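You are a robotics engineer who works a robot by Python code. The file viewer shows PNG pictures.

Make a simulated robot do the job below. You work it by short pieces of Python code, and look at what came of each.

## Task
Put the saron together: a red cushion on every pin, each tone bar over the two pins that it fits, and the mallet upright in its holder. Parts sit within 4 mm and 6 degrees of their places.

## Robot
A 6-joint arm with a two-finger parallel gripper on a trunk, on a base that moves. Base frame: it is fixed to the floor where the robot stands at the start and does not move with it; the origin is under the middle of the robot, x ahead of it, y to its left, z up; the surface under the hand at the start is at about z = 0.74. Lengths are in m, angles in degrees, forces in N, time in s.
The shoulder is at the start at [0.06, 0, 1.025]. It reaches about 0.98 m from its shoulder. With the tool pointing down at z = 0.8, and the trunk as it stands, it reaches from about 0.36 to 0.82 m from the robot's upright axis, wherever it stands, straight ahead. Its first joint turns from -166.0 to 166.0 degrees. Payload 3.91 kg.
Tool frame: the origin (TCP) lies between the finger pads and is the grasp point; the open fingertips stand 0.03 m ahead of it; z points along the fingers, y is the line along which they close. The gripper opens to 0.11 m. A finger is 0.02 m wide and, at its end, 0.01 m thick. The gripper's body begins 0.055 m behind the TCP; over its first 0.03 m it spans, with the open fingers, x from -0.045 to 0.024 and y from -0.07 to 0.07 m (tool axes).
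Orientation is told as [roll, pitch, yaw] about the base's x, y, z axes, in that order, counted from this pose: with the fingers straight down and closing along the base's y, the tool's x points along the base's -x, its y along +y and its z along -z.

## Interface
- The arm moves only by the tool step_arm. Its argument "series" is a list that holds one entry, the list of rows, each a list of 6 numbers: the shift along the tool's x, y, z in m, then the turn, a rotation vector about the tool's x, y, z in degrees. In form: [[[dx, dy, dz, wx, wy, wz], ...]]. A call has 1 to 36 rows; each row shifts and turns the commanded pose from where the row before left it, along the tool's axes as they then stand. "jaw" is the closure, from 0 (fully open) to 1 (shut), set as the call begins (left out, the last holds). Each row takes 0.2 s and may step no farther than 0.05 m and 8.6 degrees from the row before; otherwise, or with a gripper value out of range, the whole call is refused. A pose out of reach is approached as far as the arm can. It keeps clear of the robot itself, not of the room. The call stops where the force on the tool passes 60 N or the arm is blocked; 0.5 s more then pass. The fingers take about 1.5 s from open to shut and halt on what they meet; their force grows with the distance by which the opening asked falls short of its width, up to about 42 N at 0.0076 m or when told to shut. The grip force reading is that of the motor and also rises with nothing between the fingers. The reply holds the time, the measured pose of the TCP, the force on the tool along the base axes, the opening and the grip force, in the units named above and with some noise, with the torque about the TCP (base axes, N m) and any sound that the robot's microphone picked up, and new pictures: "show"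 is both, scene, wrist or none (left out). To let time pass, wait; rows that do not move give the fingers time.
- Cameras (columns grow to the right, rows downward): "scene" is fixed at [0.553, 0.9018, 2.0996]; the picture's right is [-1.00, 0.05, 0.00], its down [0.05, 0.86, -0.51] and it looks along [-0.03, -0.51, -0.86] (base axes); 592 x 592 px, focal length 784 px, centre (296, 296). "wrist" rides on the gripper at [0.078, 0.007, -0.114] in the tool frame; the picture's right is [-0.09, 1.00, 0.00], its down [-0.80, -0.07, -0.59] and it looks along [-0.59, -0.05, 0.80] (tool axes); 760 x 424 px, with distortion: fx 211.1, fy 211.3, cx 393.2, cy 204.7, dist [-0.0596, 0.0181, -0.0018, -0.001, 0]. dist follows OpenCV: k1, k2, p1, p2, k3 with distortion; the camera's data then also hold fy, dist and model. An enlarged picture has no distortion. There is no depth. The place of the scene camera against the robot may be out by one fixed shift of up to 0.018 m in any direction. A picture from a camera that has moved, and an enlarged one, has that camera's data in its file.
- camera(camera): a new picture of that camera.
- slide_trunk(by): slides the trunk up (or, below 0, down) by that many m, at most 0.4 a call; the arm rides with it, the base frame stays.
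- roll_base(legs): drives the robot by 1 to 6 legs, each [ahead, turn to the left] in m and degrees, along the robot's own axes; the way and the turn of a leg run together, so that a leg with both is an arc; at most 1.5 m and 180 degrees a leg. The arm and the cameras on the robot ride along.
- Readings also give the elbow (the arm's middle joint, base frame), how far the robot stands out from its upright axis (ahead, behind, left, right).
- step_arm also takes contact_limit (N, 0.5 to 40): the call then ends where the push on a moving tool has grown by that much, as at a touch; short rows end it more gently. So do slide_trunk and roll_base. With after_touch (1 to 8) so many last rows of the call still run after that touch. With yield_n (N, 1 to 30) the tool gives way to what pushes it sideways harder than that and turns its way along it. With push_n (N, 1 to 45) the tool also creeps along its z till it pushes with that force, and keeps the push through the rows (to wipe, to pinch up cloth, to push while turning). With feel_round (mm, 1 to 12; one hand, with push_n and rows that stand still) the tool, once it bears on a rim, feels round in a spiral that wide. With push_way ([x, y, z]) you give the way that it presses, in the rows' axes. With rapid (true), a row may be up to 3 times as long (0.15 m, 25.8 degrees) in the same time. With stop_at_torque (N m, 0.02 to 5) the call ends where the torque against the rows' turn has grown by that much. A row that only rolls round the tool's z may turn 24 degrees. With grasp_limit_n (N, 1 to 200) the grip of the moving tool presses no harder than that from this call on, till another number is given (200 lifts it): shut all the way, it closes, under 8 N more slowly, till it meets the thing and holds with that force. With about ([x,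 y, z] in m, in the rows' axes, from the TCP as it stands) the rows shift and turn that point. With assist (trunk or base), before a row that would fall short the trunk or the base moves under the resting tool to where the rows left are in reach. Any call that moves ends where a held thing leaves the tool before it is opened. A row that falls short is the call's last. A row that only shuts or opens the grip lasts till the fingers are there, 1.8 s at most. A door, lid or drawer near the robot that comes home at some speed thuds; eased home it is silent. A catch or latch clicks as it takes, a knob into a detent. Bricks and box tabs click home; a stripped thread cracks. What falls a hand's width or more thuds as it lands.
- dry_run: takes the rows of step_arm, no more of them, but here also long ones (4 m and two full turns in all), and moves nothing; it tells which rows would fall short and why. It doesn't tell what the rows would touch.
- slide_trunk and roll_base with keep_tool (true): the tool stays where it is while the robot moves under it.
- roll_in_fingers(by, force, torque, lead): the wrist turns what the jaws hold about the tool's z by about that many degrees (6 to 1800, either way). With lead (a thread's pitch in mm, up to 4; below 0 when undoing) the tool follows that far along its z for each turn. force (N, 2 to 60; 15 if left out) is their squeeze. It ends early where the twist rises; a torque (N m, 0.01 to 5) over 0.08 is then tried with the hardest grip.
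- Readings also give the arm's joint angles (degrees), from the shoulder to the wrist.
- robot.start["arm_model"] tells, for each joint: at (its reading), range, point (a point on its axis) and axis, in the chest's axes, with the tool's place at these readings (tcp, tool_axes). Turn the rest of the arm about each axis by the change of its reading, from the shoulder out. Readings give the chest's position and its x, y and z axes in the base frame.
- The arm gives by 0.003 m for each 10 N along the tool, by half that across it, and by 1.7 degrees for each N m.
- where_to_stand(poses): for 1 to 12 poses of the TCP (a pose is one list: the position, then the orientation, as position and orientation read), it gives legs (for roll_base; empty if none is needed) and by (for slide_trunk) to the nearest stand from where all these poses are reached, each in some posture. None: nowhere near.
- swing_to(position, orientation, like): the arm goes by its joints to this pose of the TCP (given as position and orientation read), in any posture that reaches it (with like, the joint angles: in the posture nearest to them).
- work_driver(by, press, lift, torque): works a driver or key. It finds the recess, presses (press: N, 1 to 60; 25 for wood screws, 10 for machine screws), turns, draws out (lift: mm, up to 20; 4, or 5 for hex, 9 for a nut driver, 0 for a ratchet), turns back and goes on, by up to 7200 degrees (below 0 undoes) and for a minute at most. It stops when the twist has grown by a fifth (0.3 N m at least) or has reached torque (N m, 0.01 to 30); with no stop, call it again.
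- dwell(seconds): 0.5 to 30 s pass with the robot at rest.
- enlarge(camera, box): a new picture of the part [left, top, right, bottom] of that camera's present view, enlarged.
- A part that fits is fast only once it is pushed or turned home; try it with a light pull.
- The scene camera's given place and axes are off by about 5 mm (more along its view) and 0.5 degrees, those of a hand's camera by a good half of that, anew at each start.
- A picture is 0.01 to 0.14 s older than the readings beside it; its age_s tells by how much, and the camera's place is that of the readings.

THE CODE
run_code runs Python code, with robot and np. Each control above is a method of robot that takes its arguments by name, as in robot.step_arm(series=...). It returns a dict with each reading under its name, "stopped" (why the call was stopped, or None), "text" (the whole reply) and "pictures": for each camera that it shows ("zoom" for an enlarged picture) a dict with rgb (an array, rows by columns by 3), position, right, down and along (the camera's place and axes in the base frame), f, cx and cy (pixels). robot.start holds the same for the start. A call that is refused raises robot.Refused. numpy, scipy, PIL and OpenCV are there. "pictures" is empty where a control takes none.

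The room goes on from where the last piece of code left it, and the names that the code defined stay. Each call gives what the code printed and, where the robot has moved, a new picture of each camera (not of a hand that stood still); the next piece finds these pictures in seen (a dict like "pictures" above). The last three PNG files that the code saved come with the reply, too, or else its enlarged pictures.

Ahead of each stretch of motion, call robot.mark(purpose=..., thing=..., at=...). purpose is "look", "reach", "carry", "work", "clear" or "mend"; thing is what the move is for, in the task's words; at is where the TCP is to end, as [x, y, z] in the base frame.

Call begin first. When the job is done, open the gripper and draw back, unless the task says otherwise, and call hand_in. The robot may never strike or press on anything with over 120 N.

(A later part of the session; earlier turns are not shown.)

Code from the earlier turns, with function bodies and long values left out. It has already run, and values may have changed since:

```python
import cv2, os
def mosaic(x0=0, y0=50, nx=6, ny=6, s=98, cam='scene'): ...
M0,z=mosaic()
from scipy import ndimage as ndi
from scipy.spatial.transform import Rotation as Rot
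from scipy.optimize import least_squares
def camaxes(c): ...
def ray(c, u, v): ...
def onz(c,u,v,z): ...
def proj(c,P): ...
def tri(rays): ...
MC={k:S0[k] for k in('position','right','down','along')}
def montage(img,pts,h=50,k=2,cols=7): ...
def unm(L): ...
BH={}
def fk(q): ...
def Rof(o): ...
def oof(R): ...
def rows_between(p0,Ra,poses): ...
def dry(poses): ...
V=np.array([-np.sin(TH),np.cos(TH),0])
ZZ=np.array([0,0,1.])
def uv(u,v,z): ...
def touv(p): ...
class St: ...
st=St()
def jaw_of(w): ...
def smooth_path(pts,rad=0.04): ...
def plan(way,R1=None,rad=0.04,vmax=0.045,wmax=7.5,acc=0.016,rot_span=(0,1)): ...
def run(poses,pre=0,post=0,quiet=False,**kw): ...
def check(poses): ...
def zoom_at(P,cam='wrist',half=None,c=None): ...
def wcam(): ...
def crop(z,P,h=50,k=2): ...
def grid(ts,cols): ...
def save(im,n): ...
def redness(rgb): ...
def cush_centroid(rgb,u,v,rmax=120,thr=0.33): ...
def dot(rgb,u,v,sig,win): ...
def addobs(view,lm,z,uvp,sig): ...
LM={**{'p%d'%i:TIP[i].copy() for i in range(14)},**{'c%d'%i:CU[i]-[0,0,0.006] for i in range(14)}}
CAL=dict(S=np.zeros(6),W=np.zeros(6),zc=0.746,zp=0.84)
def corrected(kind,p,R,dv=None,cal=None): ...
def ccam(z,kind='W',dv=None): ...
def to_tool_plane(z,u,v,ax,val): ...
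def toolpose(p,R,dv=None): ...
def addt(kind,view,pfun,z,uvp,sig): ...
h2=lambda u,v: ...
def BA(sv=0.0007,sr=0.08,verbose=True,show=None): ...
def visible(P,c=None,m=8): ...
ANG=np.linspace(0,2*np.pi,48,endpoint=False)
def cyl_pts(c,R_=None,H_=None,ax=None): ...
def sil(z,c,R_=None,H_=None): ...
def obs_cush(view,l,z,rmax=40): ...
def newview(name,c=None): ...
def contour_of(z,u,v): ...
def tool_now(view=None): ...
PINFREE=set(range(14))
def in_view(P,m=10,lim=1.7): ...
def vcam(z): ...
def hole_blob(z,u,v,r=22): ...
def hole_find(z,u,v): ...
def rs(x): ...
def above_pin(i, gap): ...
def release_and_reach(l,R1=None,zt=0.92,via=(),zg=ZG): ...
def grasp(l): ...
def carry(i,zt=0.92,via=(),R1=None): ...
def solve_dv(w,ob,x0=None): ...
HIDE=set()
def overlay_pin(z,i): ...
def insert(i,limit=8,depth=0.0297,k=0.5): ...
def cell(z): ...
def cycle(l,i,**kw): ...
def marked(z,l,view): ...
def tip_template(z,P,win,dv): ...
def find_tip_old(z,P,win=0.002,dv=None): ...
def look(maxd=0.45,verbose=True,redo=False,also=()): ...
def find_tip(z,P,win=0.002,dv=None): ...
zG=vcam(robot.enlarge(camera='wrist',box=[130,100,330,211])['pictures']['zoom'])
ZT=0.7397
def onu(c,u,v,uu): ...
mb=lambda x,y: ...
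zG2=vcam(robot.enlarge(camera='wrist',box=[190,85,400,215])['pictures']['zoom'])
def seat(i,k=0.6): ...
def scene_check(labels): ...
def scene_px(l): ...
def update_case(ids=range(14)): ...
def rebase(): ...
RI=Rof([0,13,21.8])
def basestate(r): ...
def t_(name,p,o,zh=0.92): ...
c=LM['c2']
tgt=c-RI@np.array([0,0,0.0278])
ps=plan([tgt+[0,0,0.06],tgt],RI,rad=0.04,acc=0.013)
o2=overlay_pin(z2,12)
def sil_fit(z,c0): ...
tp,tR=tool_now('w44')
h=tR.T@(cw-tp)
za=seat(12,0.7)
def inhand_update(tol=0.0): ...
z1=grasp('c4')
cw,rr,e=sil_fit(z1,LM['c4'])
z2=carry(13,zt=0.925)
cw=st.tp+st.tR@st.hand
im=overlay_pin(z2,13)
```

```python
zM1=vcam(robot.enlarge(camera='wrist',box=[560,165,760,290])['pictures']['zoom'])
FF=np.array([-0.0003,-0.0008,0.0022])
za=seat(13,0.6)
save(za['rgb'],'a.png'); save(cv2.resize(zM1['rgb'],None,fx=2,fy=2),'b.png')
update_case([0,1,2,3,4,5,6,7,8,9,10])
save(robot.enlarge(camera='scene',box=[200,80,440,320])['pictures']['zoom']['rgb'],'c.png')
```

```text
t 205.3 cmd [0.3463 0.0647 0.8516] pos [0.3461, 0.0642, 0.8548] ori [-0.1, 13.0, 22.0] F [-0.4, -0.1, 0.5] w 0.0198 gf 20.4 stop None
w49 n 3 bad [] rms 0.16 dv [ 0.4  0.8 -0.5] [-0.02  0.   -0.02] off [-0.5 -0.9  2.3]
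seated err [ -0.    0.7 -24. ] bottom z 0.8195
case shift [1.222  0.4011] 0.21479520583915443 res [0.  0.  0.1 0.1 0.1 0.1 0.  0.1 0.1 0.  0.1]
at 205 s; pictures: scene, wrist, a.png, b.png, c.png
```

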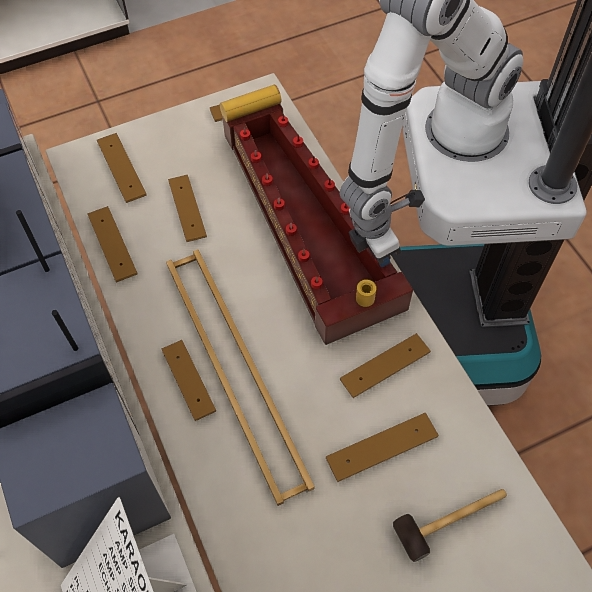

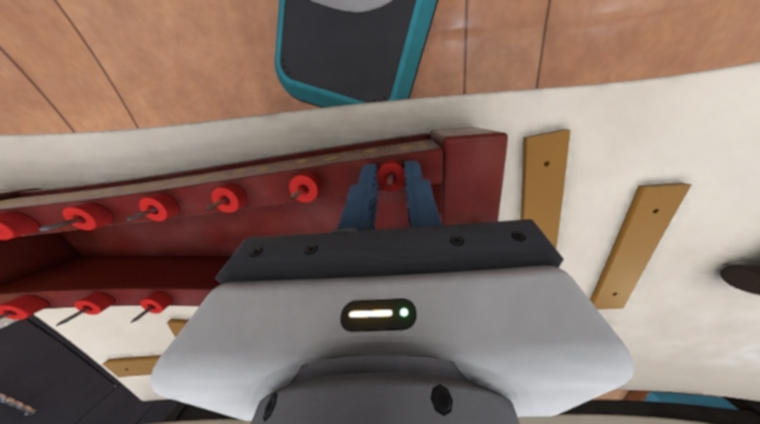

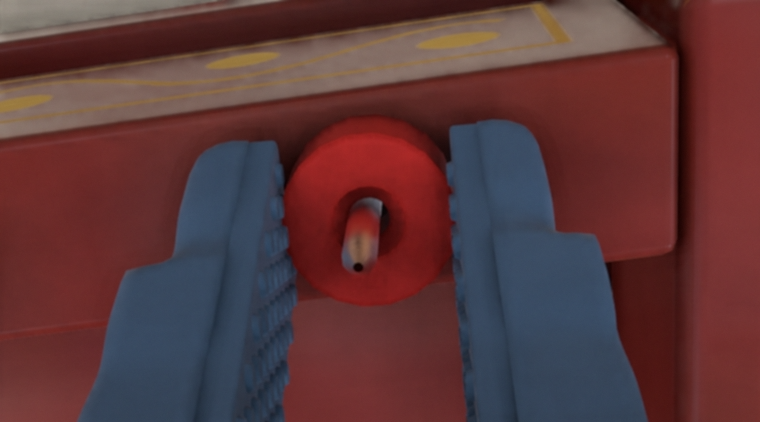

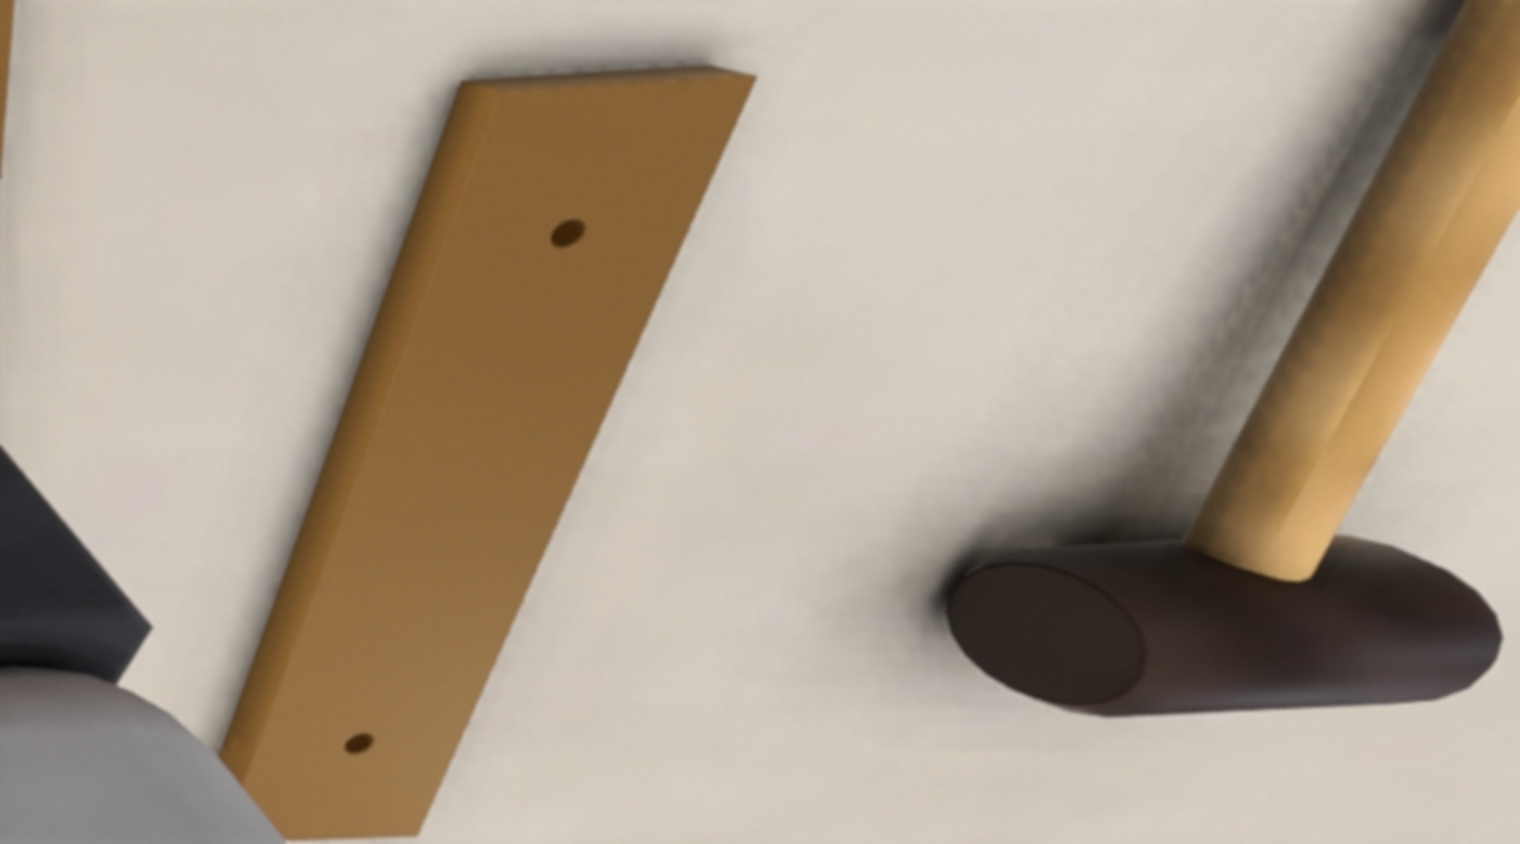

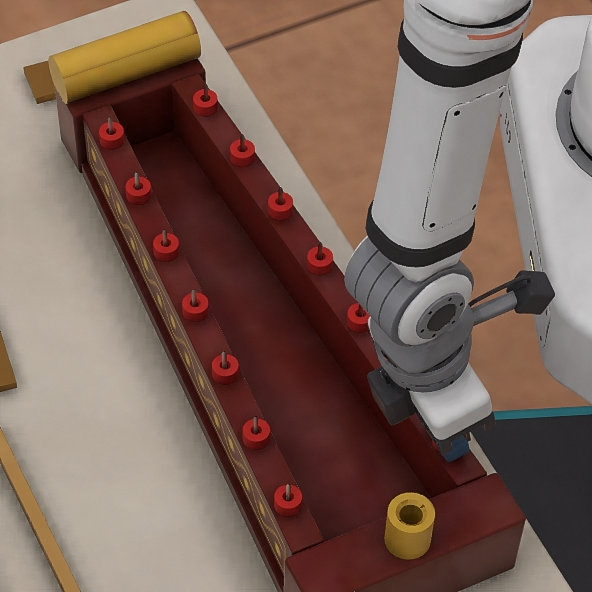

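```python
SC=ccam(MC,'S'); BT=0.008
def box_pts(c,ang,L,W,z0=None):
    z0=ZT if z0 is None else z0
    a=np.array([np.cos(ang),np.sin(ang),0]); b=np.array([-a[1],a[0],0])
    return np.array([np.r_[c[:2],0]+a*sx*L/2+b*sy*W/2+ZZ*(z0+h) for sx in(1,-1) for sy in(1,-1) for h in(0,BT)])
def yel(rgb):
    f=rgb.astype(float); return (f[...,0]-f[...,2])/(f[...,0]+f[...,2]+10)
YM=ndi.gaussian_filter(yel(M0),0.7)>0.3
labY,_=ndi.label(ndi.binary_fill_holes(YM))
BAR={}
for k in BH:
    P=[onz(SC,*p,ZT+BT) for p in BH[k]]; c=(P[0]+P[1])/2; d=P[1]-P[0]; ang=np.arctan2(d[1],d[0]); u,v=proj(SC,c)
    m=labY==labY[int(v),int(u)]; ct=max(cv2.findContours(m.astype(np.uint8),cv2.RETR_EXTERNAL,cv2.CHAIN_APPROX_NONE)[0],key=len)[:,0].astype(float)[::4]
    def rs(x):
        h=cv2.convexHull(proj(SC,box_pts(x[:2],x[2]*10,x[3],x[4])).astype(np.float32)); return np.array([cv2.pointPolygonTest(h,(float(a),float(b)),True)-0.3 for a,b in ct])
    s=least_squares(rs,[c[0],c[1],ang/10,np.linalg.norm(d)+0.066,0.044],x_scale=0.001,loss='soft_l1',jac=lambda x:np.array([(rs(x+e*1e-4)-rs(x-e*1e-4))/2e-4 for e in np.eye(5)]).T); x=s.x
    a=np.array([np.cos(x[2]*10),np.sin(x[2]*10),0]); b=np.cross(ZZ,a); cc=np.r_[x[:2],ZT+BT]
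    BAR[k]=dict(c=cc,ang=np.degrees(x[2]*10),L=x[3],W=x[4],holes=P,d=np.linalg.norm(d))
    print(k,touv(cc),'ang %.2f hole ang %.2f L %.1f W %.1f'%(np.degrees(x[2]*10),np.degrees(ang),x[3]*1e3,x[4]*1e3),'holes',[np.round([(p-cc)@a*1e3,(p-cc)@b*1e3],1) for p in P],'res %.2f'%np.std(s.fun))
print('F holes wrist',onz(zM1,*h2(567,233),ZT+BT),onz(zM1,*h2(359,743),ZT+BT),BAR['F']['holes'])
print('hole dia',np.linalg.norm(onz(zG,*h2(535,415),ZT+BT)-onz(zG,*h2(535,437),ZT+BT))*2, np.linalg.norm(onz(zG,*h2(512,415),ZT+BT)-onz(zG,*h2(557,415),ZT+BT)))
save(cv2.resize(zG2['rgb'],None,fx=2,fy=2),'a.png')
save(montage(M0,[p for k in BH for p in BH[k]],20,5,6),'b.png')
```

```text
A [ 0.7204 -0.58    0.7477] ang 112.78 hole ang 112.82 L 197.3 W 47.7 holes [array([-66.2,  -0.3]), array([65.7, -0.2])] res 0.31
B [ 0.6267 -0.4095  0.7477] ang 104.21 hole ang 104.21 L 173.3 W 44.4 holes [array([-54.4,  -0.1]), array([53.7, -0.1])] res 0.29
C [ 0.805  -0.3889  0.7477] ang 112.15 hole ang 112.11 L 189.3 W 47.1 holes [array([-62.2,   0.1]), array([61.7, -0. ])] res 0.28
D [ 0.7719 -0.0241  0.7477] ang 113.55 hole ang 113.54 L 165.3 W 43.2 holes [array([-50.1,  -0.1]), array([49.8, -0.1])] res 0.27
E [0.4164 0.1093 0.7477] ang -151.21 hole ang -151.22 L 181.4 W 45.7 holes [array([-58.,   0.]), array([58., -0.])] res 0.28
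F [0.4995 0.2517 0.7477] ang -158.90 hole ang -158.90 L 204.9 W 49.3 holes [array([-70.3,  -0. ]), array([69.7, -0.1])] res 0.31
F holes wrist [0.3053 0.3946 0.7477] [0.436  0.4454 0.7477] [array([0.4359, 0.4446, 0.7477]), array([0.3052, 0.3942, 0.7477])]
hole dia 0.008254670088589214 0.006901670070918473
at 205 s; pictures: a.png, b.png
```

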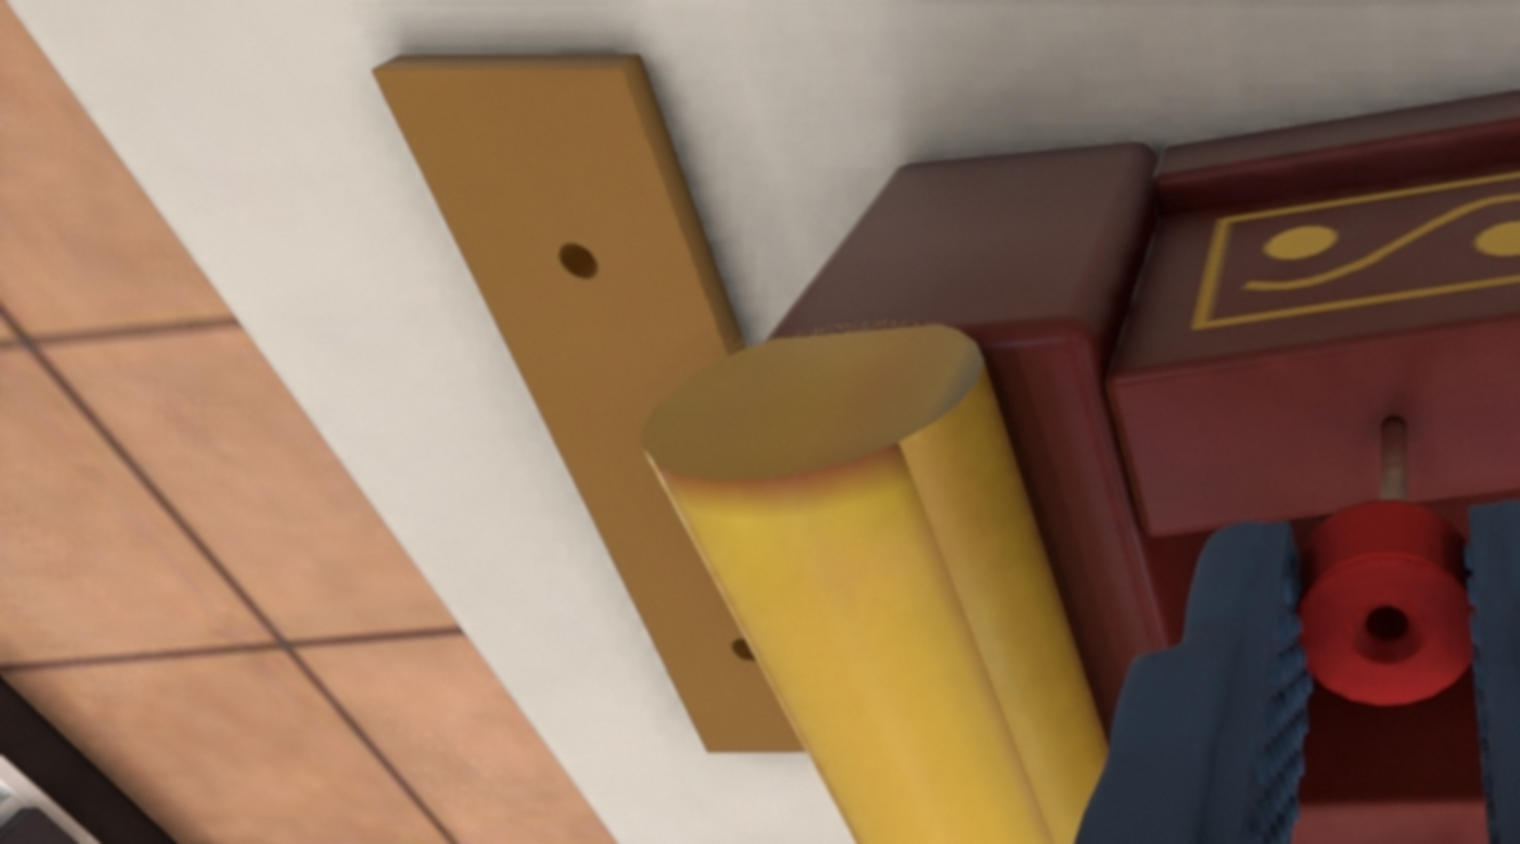

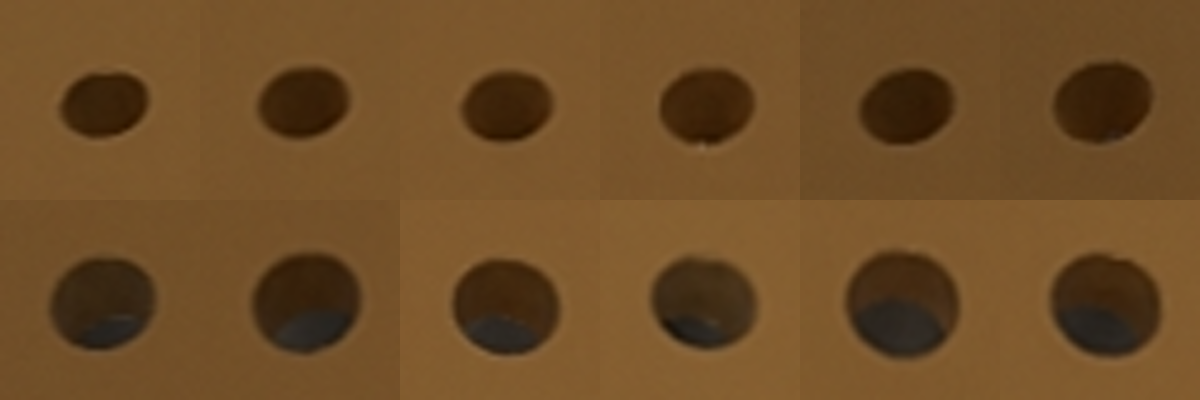

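```python
PAIR=dict(G=0,D=1,B=2,E=3,C=4,A=5,F=6)
# hidden bar G from the wrist pictures
hG=(onz(zG,*h2(535,415),ZT+BT)+onz(zG2,*h2(579,260),ZT+BT))/2
e1=onz(zG2,*h2(373,70),ZT+BT); e2=onz(zG2,*h2(708,751),ZT+BT); aG=(e2-e1)/np.linalg.norm(e2-e1)
BAR['G']=dict(c=hG+aG*0.046,ang=np.degrees(np.arctan2(aG[1],aG[0])),L=np.linalg.norm(e2-e1),W=0.042,d=0.092); print(BAR['G'],touv(BAR['G']['c']))
YAW=dict(E=BAR['E']['ang']+180,F=BAR['F']['ang']+180,G=BAR['G']['ang'],D=BAR['D']['ang']-180,B=BAR['B']['ang']-180,A=BAR['A']['ang']-180,C=BAR['C']['ang']-180)
ZB=ZT+0.031
def reach_bar(k,w,zt=0.92,pre=2,rot_span=(0.12,0.8),zend=ZB,shift=np.zeros(3)):
    R1=Rof([0,0,YAW[k]]); tgt=np.r_[BAR[k]['c'][:2],zend]+shift-FF
    robot.mark(purpose='reach',thing='tone bar',at=list(map(float,np.r_[tgt[:2],ZB])))
    ps=plan([[*st.p[:2],zt],[*tgt[:2],zt],tgt],R1,rad=[0.03,0.05],acc=0.013,rot_span=rot_span)
    t=check(ps); assert t.startswith('every'),t
    r=run(ps,pre=pre,jaw=jaw_of(w)); assert r['stopped'] is None
    look(); print('tip above table %.1f'%((st.tp[2]-0.03-ZT)*1e3),'bar in tool',np.round(st.tR.T@(BAR[k]['c']-st.tp)*1e3,1),'ori',oof(st.tR)); return r
def bar_hole(z,P):
    u,v=proj(z,P); g=ndi.gaussian_filter(z['rgb'][...,0].astype(float)-0.8*z['rgb'][...,2],1.0)
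    s=z['f']/(camaxes(z)[2]@(P-z['position'])); h=int(0.011*s)
    w=cv2.getRectSubPix(g.astype(np.float32),(2*h+1,2*h+1),(float(round(u)),float(round(v)))); bg=np.median(w)
    m=ndi.binary_fill_holes(ndi.binary_closing(w<bg*0.76,iterations=2)); lab,n=ndi.label(m); i=1+np.argmax(ndi.sum(m,lab,range(1,n+1)))
    ct=max(cv2.findContours((lab==i).astype(np.uint8),cv2.RETR_EXTERNAL,cv2.CHAIN_APPROX_NONE)[0],key=len); ct=cv2.convexHull(ct) if False else ct
    pts=np.array([onz(z,a+round(u)-h,b+round(v)-h,P[2]) for a,b in ct[:,0][::2]])
    s_=least_squares(lambda x:(np.linalg.norm(pts[:,:2]-x[:2],axis=1)-x[2])/0.0001,[*pts[:,:2].mean(0),0.0034],x_scale=0.001,loss='cauchy')
    return np.r_[s_.x[:2],P[2]],s_.x[2],np.median(np.abs(s_.fun))*0.1
def draw(z,pts,col=(0,255,255),im=None):
    im=z['rgb'].copy() if im is None else im
    for p in np.atleast_2d(proj(z,pts)):
        if 0<=p[0]<im.shape[1]-1 and 0<=p[1]<im.shape[0]-1: im[int(round(p[1])),int(round(p[0]))]=col
    return im
RING=np.c_[np.cos(ANG),np.sin(ANG),0*ANG]
def grasp_bar(k):
    r=run([],pre=1,jaw=1.0,grasp_limit_n=200); assert abs(r['width']-BAR[k]['W']+0.0015)<0.003,r['width']
    look(); P=st.tp+st.tR@np.array([BAR[k]['d']/2,0,0.023]); P[2]=ZT+BT; z=vcam(zoom_at(P)); H,rad,e=bar_hole(z,P)
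    st.hole=st.tR.T@(H-st.tp); st.bar=k; print('hole in tool',st.hole*1e3,'expected x',BAR[k]['d']/2*1e3,'rad %.2f e %.2f'%(rad*1e3,e))
    return draw(z,H+RING*rad)
PINFREE.clear()
reach_bar('E',0.060,zt=0.925)
im=grasp_bar('E'); save(im,'a.png')
```

```text
{'c': array([ 0.6037, -0.4409,  0.7477]), 'ang': np.float64(16.72442718426236), 'L': np.float64(0.1576525919966467), 'W': 0.042, 'd': 0.092} [ 0.3968 -0.6336  0.7477]
t 209.1 cmd [0.3463 0.257  0.7685] pos [0.345, 0.2571, 0.7693] ori [0.1, -0.1, 29.1] F [0.3, 0.0, -0.2] w 0.0602 gf 0.1 stop None
w50 n 0 bad [] rms -1.00 dv [0. 0. 0.] [0. 0. 0.] off [-3.2 -1.2  1. ]
tip above table -0.2 bar in tool [-2.7 -1.  21.8] ori [ 0.051  -0.1678 28.87  ]
t 210.2 cmd [0.3463 0.257  0.7685] pos [0.3453, 0.257, 0.7694] ori [0.0, -0.1, 28.8] F [-0.2, -0.3, 0.0] w 0.0458 gf 41.7 stop None
w51 n 0 bad [] rms -1.00 dv [0. 0. 0.] [0. 0. 0.] off [-1.1 -0.8  1.9]
hole in tool [56.868   0.1121 22.5446] expected x 58.009687134382226 rad 3.16 e 0.03
at 210 s; pictures: scene, wrist, a.png
```

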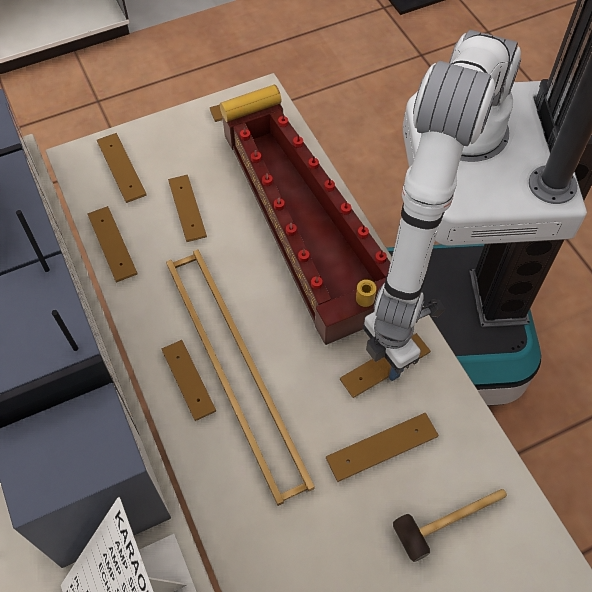

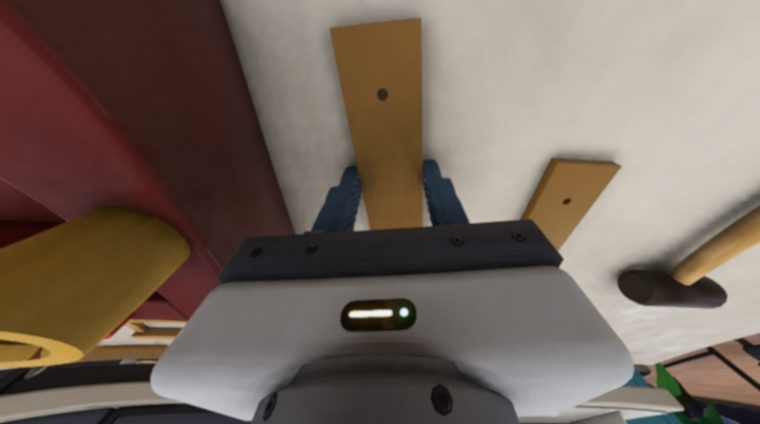

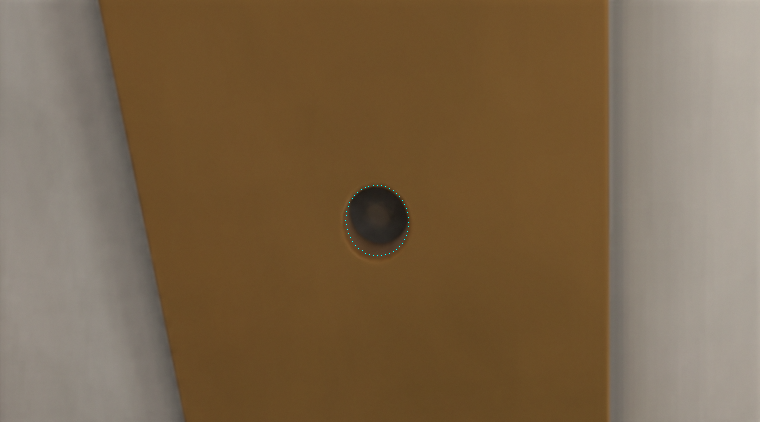

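```python
def bar_pose(k,gap):
    i=PAIR[k]; Pf,Pn=LM['p%d'%i],LM['p%d'%(i+7)]; d=Pf-Pn; yaw=np.degrees(np.arctan2(d[1],d[0]))
    h=st.hole; cen=np.array([h[0]-BAR[k]['d']/2,0,h[2]])
    R1=Rof([0,0,yaw+np.degrees(np.arctan2(h[1],BAR[k]['d']/2))*0.7])
    return (Pf+Pn)/2+ZZ*(gap+BT)-R1@cen,R1
def bar_errs(k):
    i=PAIR[k]; h=st.hole; hf=np.array([h[0]-BAR[k]['d'],-h[1]*0.7,h[2]])
    en=st.tp+st.tR@h-LM['p%d'%(i+7)]; ef=st.tp+st.tR@hf-LM['p%d'%i]
    st.en,st.ef=en,ef; print('near err (u,v,z)',np.round(touv(en)*1e3,1),'far err',np.round(touv(ef)*1e3,1))
def bar_view(k):
    P=st.tp+st.tR@st.hole; z=vcam(zoom_at(P)); im=draw(z,P+RING*0.0034); i=PAIR[k]
    return z,draw(z,LM['p%d'%(i+7)]+RING[::4]*0.0006,(255,255,0),im)
def carry_bar(k,zt=0.92,rot_span=(0.2,0.9),rad=(0.04,0.025)):
    tgt,R1=bar_pose(k,0.008); tgt=tgt-FF; i=PAIR[k]
    robot.mark(purpose='carry',thing='tone bar',at=list(map(float,tgt-[0,0,0.026])))
    ps=plan([[*st.p[:2],zt],[*tgt[:2],zt],tgt],R1,rad=list(rad),acc=0.013,vmax=0.042,rot_span=rot_span)
    t=check(ps+[(tgt-[0,0,0.028],R1)]); assert t.startswith('every'),t
    r=run(ps,post=1); assert r['stopped'] is None and r['width']>BAR[k]['W']-0.004
    HIDE.clear(); HIDE.update({'p%d'%i,'p%d'%(i+7)}); look(); HIDE.clear(); bar_errs(k); return bar_view(k)
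FF=np.array([-0.0008,-0.0008,0.0018])
z,im=carry_bar('E'); save(im,'a.png')
save(grid([marked(vcam(st.zs[l]),l,st.view) for l in st.zs],6),'b.png')
save(zoom_at((LM['p3']+LM['p10'])/2,'scene')['rgb'],'c.png')
```

```text
t 213.8 cmd [ 0.4808 -0.1019  0.8862] pos [0.4814, -0.1031, 0.889] ori [0.1, -0.3, 22.0] F [1.4, 0.2, -6.5] w 0.0458 gf 41.3 stop None
w52 n 5 bad [] rms 0.27 dv [ 0.7  0.  -0.4] [0.04 0.03 0.03] off [-0.1 -0.8  2.3]
near err (u,v,z) [ 0.6 -0.1 16.4] far err [ 0.9 -0.2 16.7]
at 214 s; pictures: scene, wrist, a.png, b.png, c.png
```

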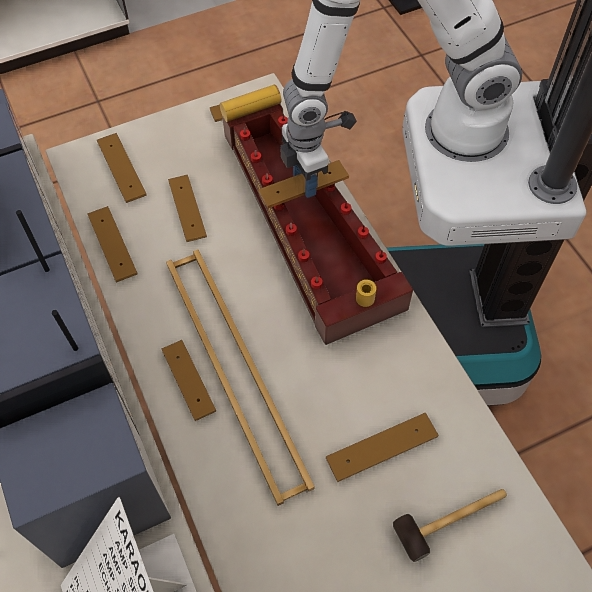

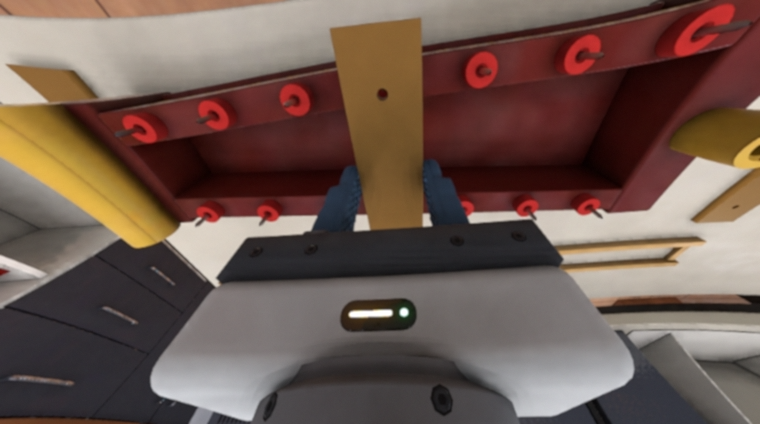

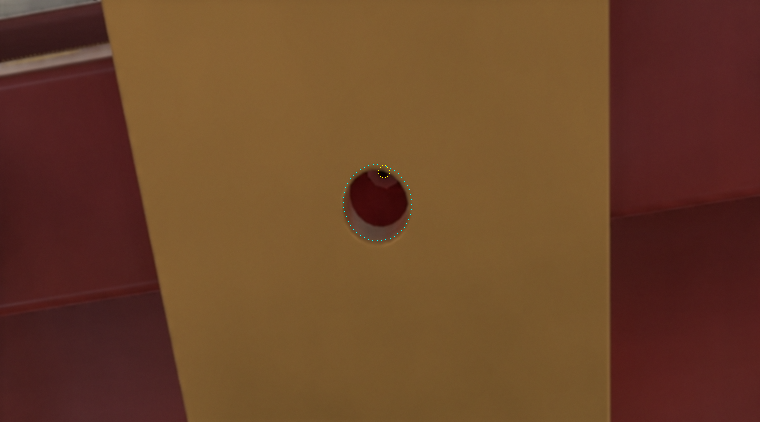

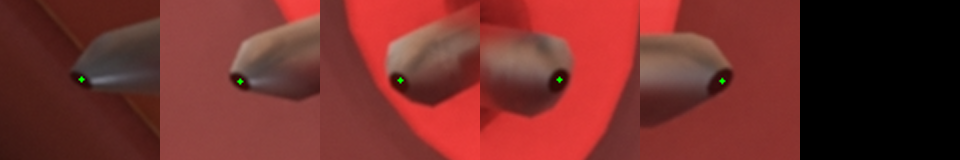

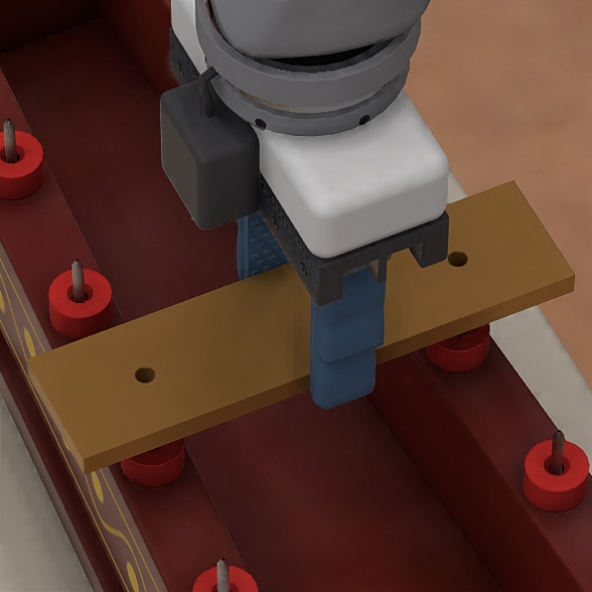

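```python
def seat_bar(k,kk=0.6,limit=10,extra=0.0002):
    assert max(np.linalg.norm(st.en[:2]),np.linalg.norm(st.ef[:2]))<0.004
    e=(st.en+st.ef)/2-(1-kk)*(st.off-FF)
    dyaw=-np.degrees(((st.ef-st.en)@V)/BAR[k]['d']); R1=Rot.from_euler('z',dyaw*0.8,degrees=True).as_matrix()@st.R
    gap=e[2]-BT; p1=st.p+[-e[0],-e[1],-min(0.0035,gap*0.45)]; p2=st.p+[-e[0],-e[1],-gap-0.018-extra]
    n=int(np.ceil((p1[2]-p2[2])/0.0045))
    r=run([(p1,R1)]+[(p1+(p2-p1)*(j+1)/n,R1) for j in range(n)],contact_limit=limit)
    i=PAIR[k]; HIDE.update({'p%d'%i}); look(); HIDE.clear(); bar_errs(k); print('bar bottom z %.4f'%((st.en[2]+st.ef[2])/2+CAL['zp']-BT))
    return r,bar_view(k)[1]
r,im=seat_bar('E'); save(im,'a.png'); save(zoom_at((LM['p3']+LM['p10'])/2,'scene')['rgb'],'c.png')
```

```text
t 215.6 cmd [ 0.4803 -0.102   0.8597] pos [0.4814, -0.1029, 0.8619] ori [0.1, -0.3, 22.1] F [-0.1, -0.3, -6.2] w 0.0458 gf 42.4 stop None
w53 n 6 bad ['p10'] rms 0.46 dv [-0.6 -0.2 -0.4] [-0.01 -0.02  0.02] off [ 0.4 -0.7  2.7]
near err (u,v,z) [ 0.7 -0.2 -9.8] far err [ 0.9 -0.2 -9.4]
bar bottom z 0.8319
at 216 s; pictures: scene, wrist, a.png, c.png
```

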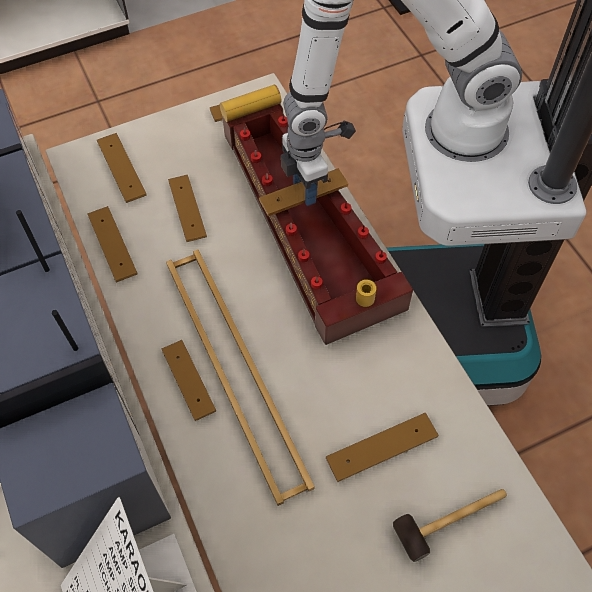

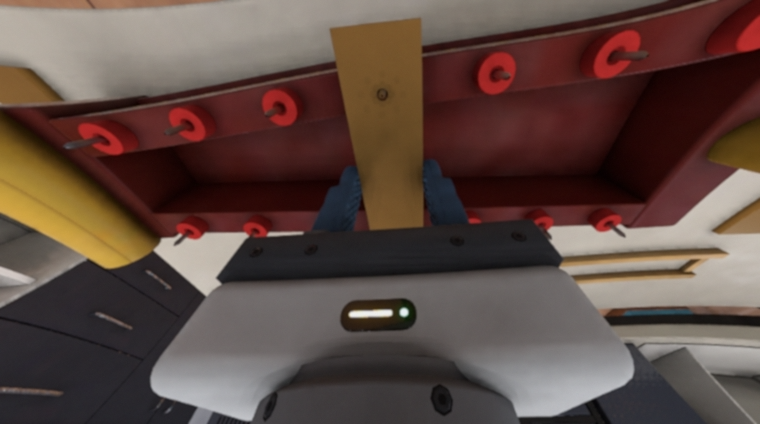

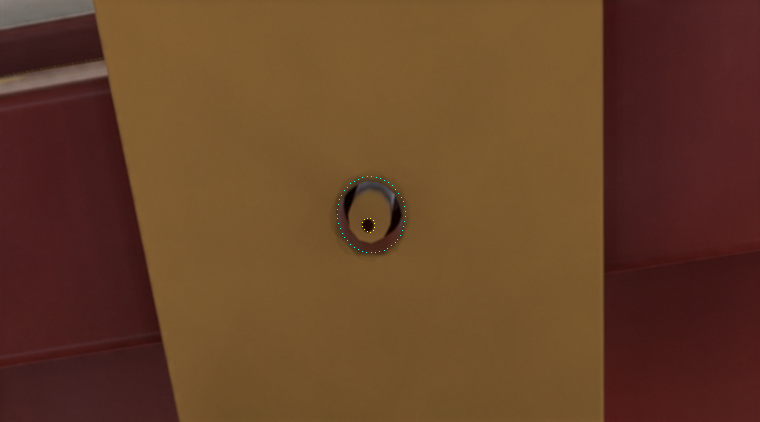

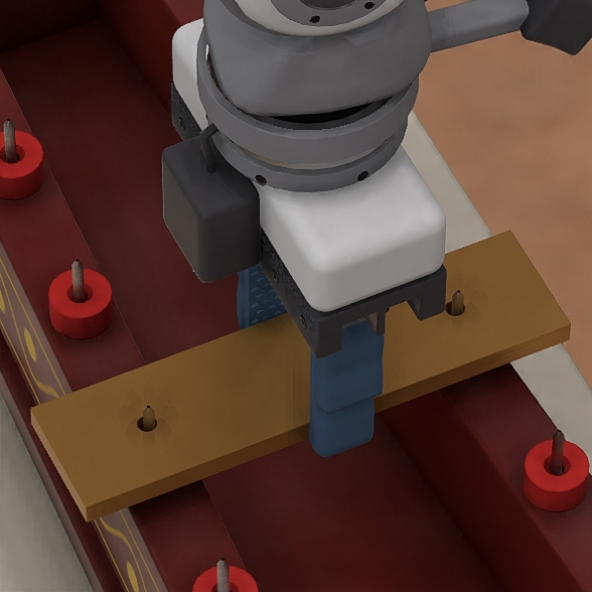

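```python
COVERED=[]
_ft=find_tip
def find_tip(z,P,win=0.002,dv=None):
    for i in COVERED:
        if np.linalg.norm(P-LM['p%d'%i])<0.003: return find_tip_old(z,P,min(win,0.002),dv)
    return _ft(z,P,win,dv)
def placed(k): COVERED.extend([PAIR[k],PAIR[k]+7])
placed('E'); FF=np.array([-0.0004,-0.0008,0.002])
reach_bar('D',0.060); im1=grasp_bar('D')
z,im2=carry_bar('D',rot_span=(0.15,0.85)); save(np.hstack([im1[:,150:610],im2[:,150:610]]),'a.png')
save(grid([marked(vcam(st.zs[l]),l,st.view) for l in st.zs],6),'b.png')
save(zoom_at((LM['p1']+LM['p8'])/2,'scene')['rgb'],'c.png')
```

```text
t 220.9 cmd [0.726  0.265  0.7687] pos [0.7265, 0.2646, 0.7718] ori [-0.1, 0.0, -66.1] F [-0.1, 0.7, -0.2] w 0.06 gf 0.1 stop None
w54 n 0 bad [] rms -1.00 dv [0. 0. 0.] [0. 0. 0.] off [-0.4  0.   2.2]
tip above table 1.2 bar in tool [-0.8 -0.3 23.2] ori [ -0.1503   0.0108 -66.2725]
t 222.0 cmd [0.726  0.265  0.7687] pos [0.7265, 0.2646, 0.7715] ori [-0.2, 0.0, -66.1] F [-1.9, -0.6, 2.1] w 0.0437 gf 41.9 stop None
w55 n 0 bad [] rms -1.00 dv [0. 0. 0.] [0. 0. 0.] off [-0.4  0.1  1.8]
hole in tool [49.4082  0.0839 22.8231] expected x 49.97267729328749 rad 3.08 e 0.07
t 226.4 cmd [ 0.5315 -0.2278  0.8863] pos [0.5319, -0.2286, 0.8896] ori [-0.1, -0.1, 22.4] F [0.9, 0.4, -5.3] w 0.0437 gf 42.1 stop None
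w56 n 5 bad [] rms 0.38 dv [ 0.9 -0.3  0.5] [-0.02  0.04 -0.03] off [-0.1 -1.   2.9]
near err (u,v,z) [ 0.2 -0.5 16.8] far err [ 0.3 -0.2 17. ]
at 226 s; pictures: scene, wrist, a.png, b.png, c.png
```

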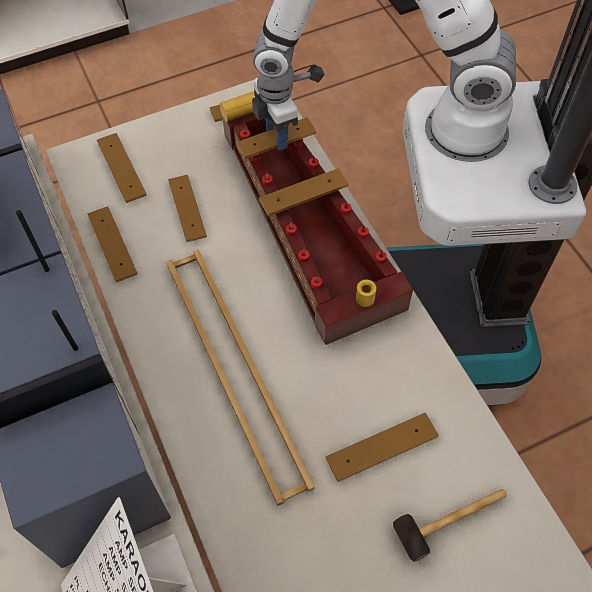

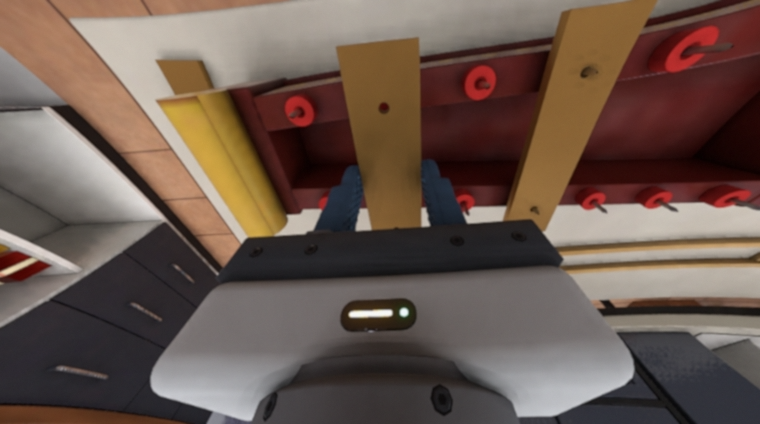

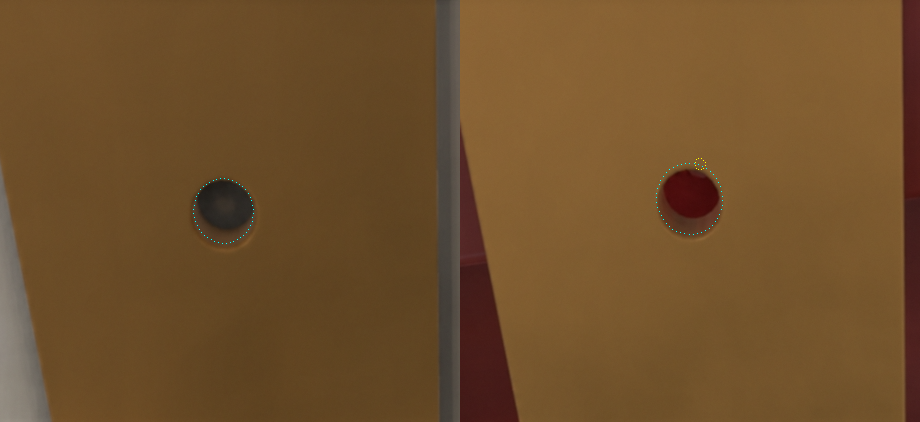

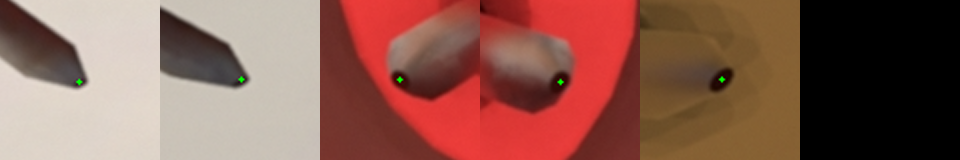

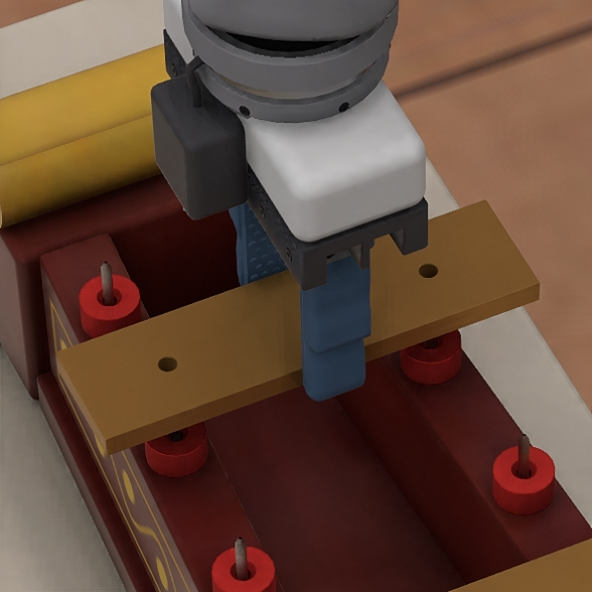

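```python
st.hole[0]-=0.0003; bar_errs('D')
r,im0=seat_bar('D',extra=0.0005); assert r['stopped'] is None and abs(st.en[2]+0.010)<0.002; s0=zoom_at((LM['p1']+LM['p8'])/2,'scene')['rgb']; placed('D')
reach_bar('B',0.060,rot_span=(0.1,0.85)); im1=grasp_bar('B'); st.hole[0]-=0.0003
z,im2=carry_bar('B',rot_span=(0.1,0.85)); save(np.hstack([im0[:,200:560],im1[:,200:560],im2[:,200:560]]),'a.png')
save(np.hstack([s0,zoom_at((LM['p2']+LM['p9'])/2,'scene')['rgb']]),'c.png')
```

```text
near err (u,v,z) [ 0.5 -0.5 16.8] far err [ 0.6 -0.2 17. ]
t 228.1 cmd [ 0.5309 -0.2278  0.8593] pos [0.5314, -0.2276, 0.8629] ori [-0.1, -0.1, 22.3] F [-1.4, -1.1, -1.0] w 0.0437 gf 41.9 stop None
w57 n 4 bad ['p8'] rms 0.51 dv [ 1.   0.2 -0. ] [0.03 0.03 0.04] off [ 0.  -0.9  3.4]
near err (u,v,z) [ 0.2 -0.2 -9.7] far err [ 0.2  0.  -9.6]
bar bottom z 0.8318
t 234.0 cmd [ 0.7343 -0.1467  0.7687] pos [0.7354, -0.1467, 0.7707] ori [0.0, 0.0, -75.3] F [0.7, 0.7, 0.3] w 0.0593 gf 0.0 stop None
w58 n 0 bad [] rms -1.00 dv [0. 0. 0.] [0. 0. 0.] off [-0.4  0.6  1.4]
tip above table 0.4 bar in tool [-1.3 -0.4 22.4] ori [  0.0639  -0.0832 -75.4262]
t 235.5 cmd [ 0.7343 -0.1467  0.7687] pos [0.736, -0.1468, 0.7707] ori [-0.1, 0.0, -75.3] F [-1.6, -0.5, -0.3] w 0.0447 gf 41.7 stop None
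w59 n 0 bad [] rms -1.00 dv [0. 0. 0.] [0. 0. 0.] off [-0.1  0.6  0.8]
hole in tool [53.0202 -0.2143 21.8102] expected x 54.04158545493242 rad 3.18 e 0.04
t 240.1 cmd [ 0.5054 -0.165   0.8853] pos [0.5064, -0.1655, 0.8894] ori [0.3, -0.1, 21.8] F [-0.1, 0.1, -5.1] w 0.0447 gf 41.9 stop None
w60 n 5 bad [] rms 0.23 dv [ 0.8 -0.   0.1] [-0.03  0.02 -0.03] off [-0.5 -0.8  3.5]
near err (u,v,z) [-0.1  0.1 17.5] far err [ 0.1 -0.  17.6]
at 240 s; pictures: scene, wrist, a.png, c.png
```

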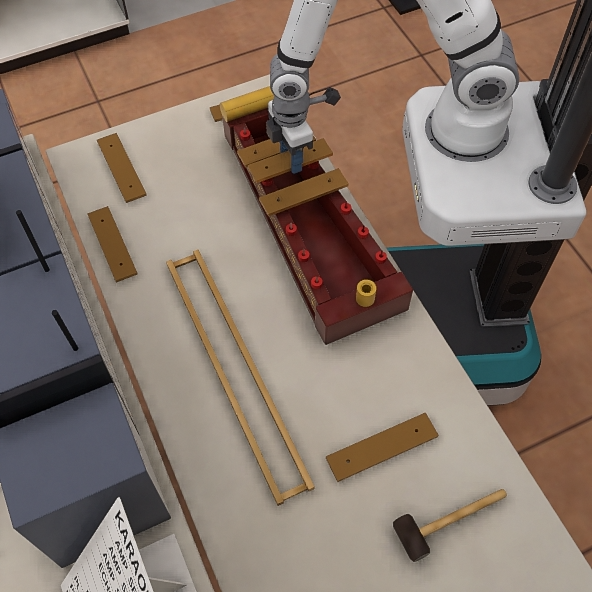

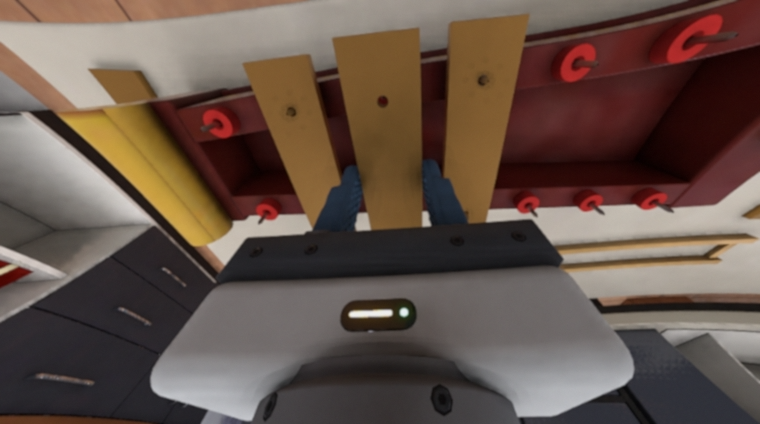

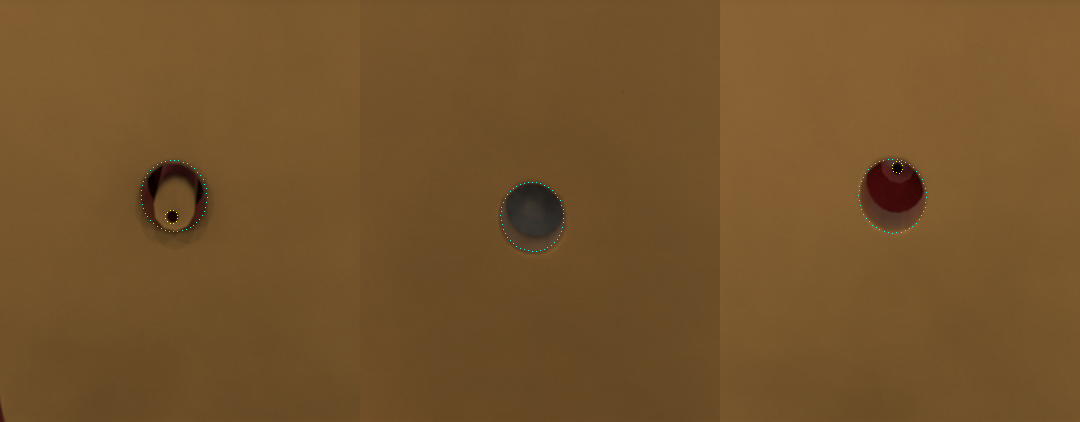

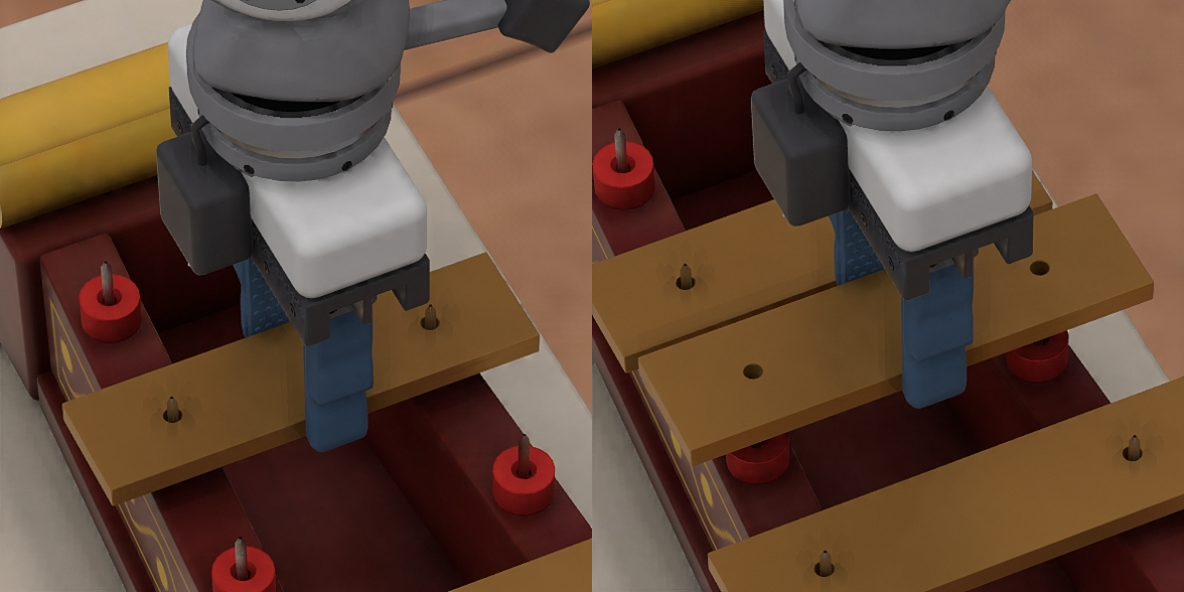

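```python
FF=np.array([-0.0003,-0.0007,0.0026])
r,im0=seat_bar('B',extra=0.0003); assert r['stopped'] is None and abs(st.en[2]+0.010)<0.002; s0=zoom_at((LM['p2']+LM['p9'])/2,'scene')['rgb']; placed('B')
aG=np.radians(YAW['G']); shG=-0.017*np.array([-np.sin(aG),np.cos(aG),0])
reach_bar('G',0.056,zt=0.925,zend=0.83,shift=shG)
P=BAR['G']['c']-0.046*np.array([np.cos(aG),np.sin(aG),0]); z=vcam(zoom_at(P)); H,rad,e=bar_hole(z,P); print('near hole',(H-P)*1e3,rad,e)
save(np.hstack([im0[:,200:560],draw(z,H+RING*rad)]),'a.png'); save(np.hstack([s0,zoom_at(st.tp-[0,0,-0.03],'scene')['rgb']]),'c.png')
```

```text
t 242.0 cmd [ 0.5054 -0.1651  0.8578] pos [0.506, -0.1661, 0.8629] ori [0.2, 0.0, 21.6] F [0.4, -0.3, -1.8] w 0.0447 gf 41.3 stop None
w61 n 5 bad ['p9'] rms 0.28 dv [-0.5  0.4  0.8] [-0.05 -0.03  0.04] off [ 1.  -0.9  4.2]
near err (u,v,z) [ 1.1 -0.4 -9.3] far err [ 1.3 -0.7 -9.3]
bar bottom z 0.8322
t 246.3 cmd [ 0.6089 -0.4565  0.8274] pos [0.6093, -0.4583, 0.8296] ori [0.1, 0.1, 17.4] F [-0.3, -0.2, 0.1] w 0.0559 gf 0.1 stop None
w62 n 0 bad [] rms -1.00 dv [0. 0. 0.] [0. 0. 0.] off [ 1.3 -0.6  2.6]
tip above table 60.3 bar in tool [ 1.3 17.2 82.3] ori [ 0.1186  0.0836 17.206 ]
near hole [0.2564 0.281  0.    ] 0.0032201259219866987 0.03430164617203953
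at 246 s; pictures: scene, wrist, a.png, c.png
```

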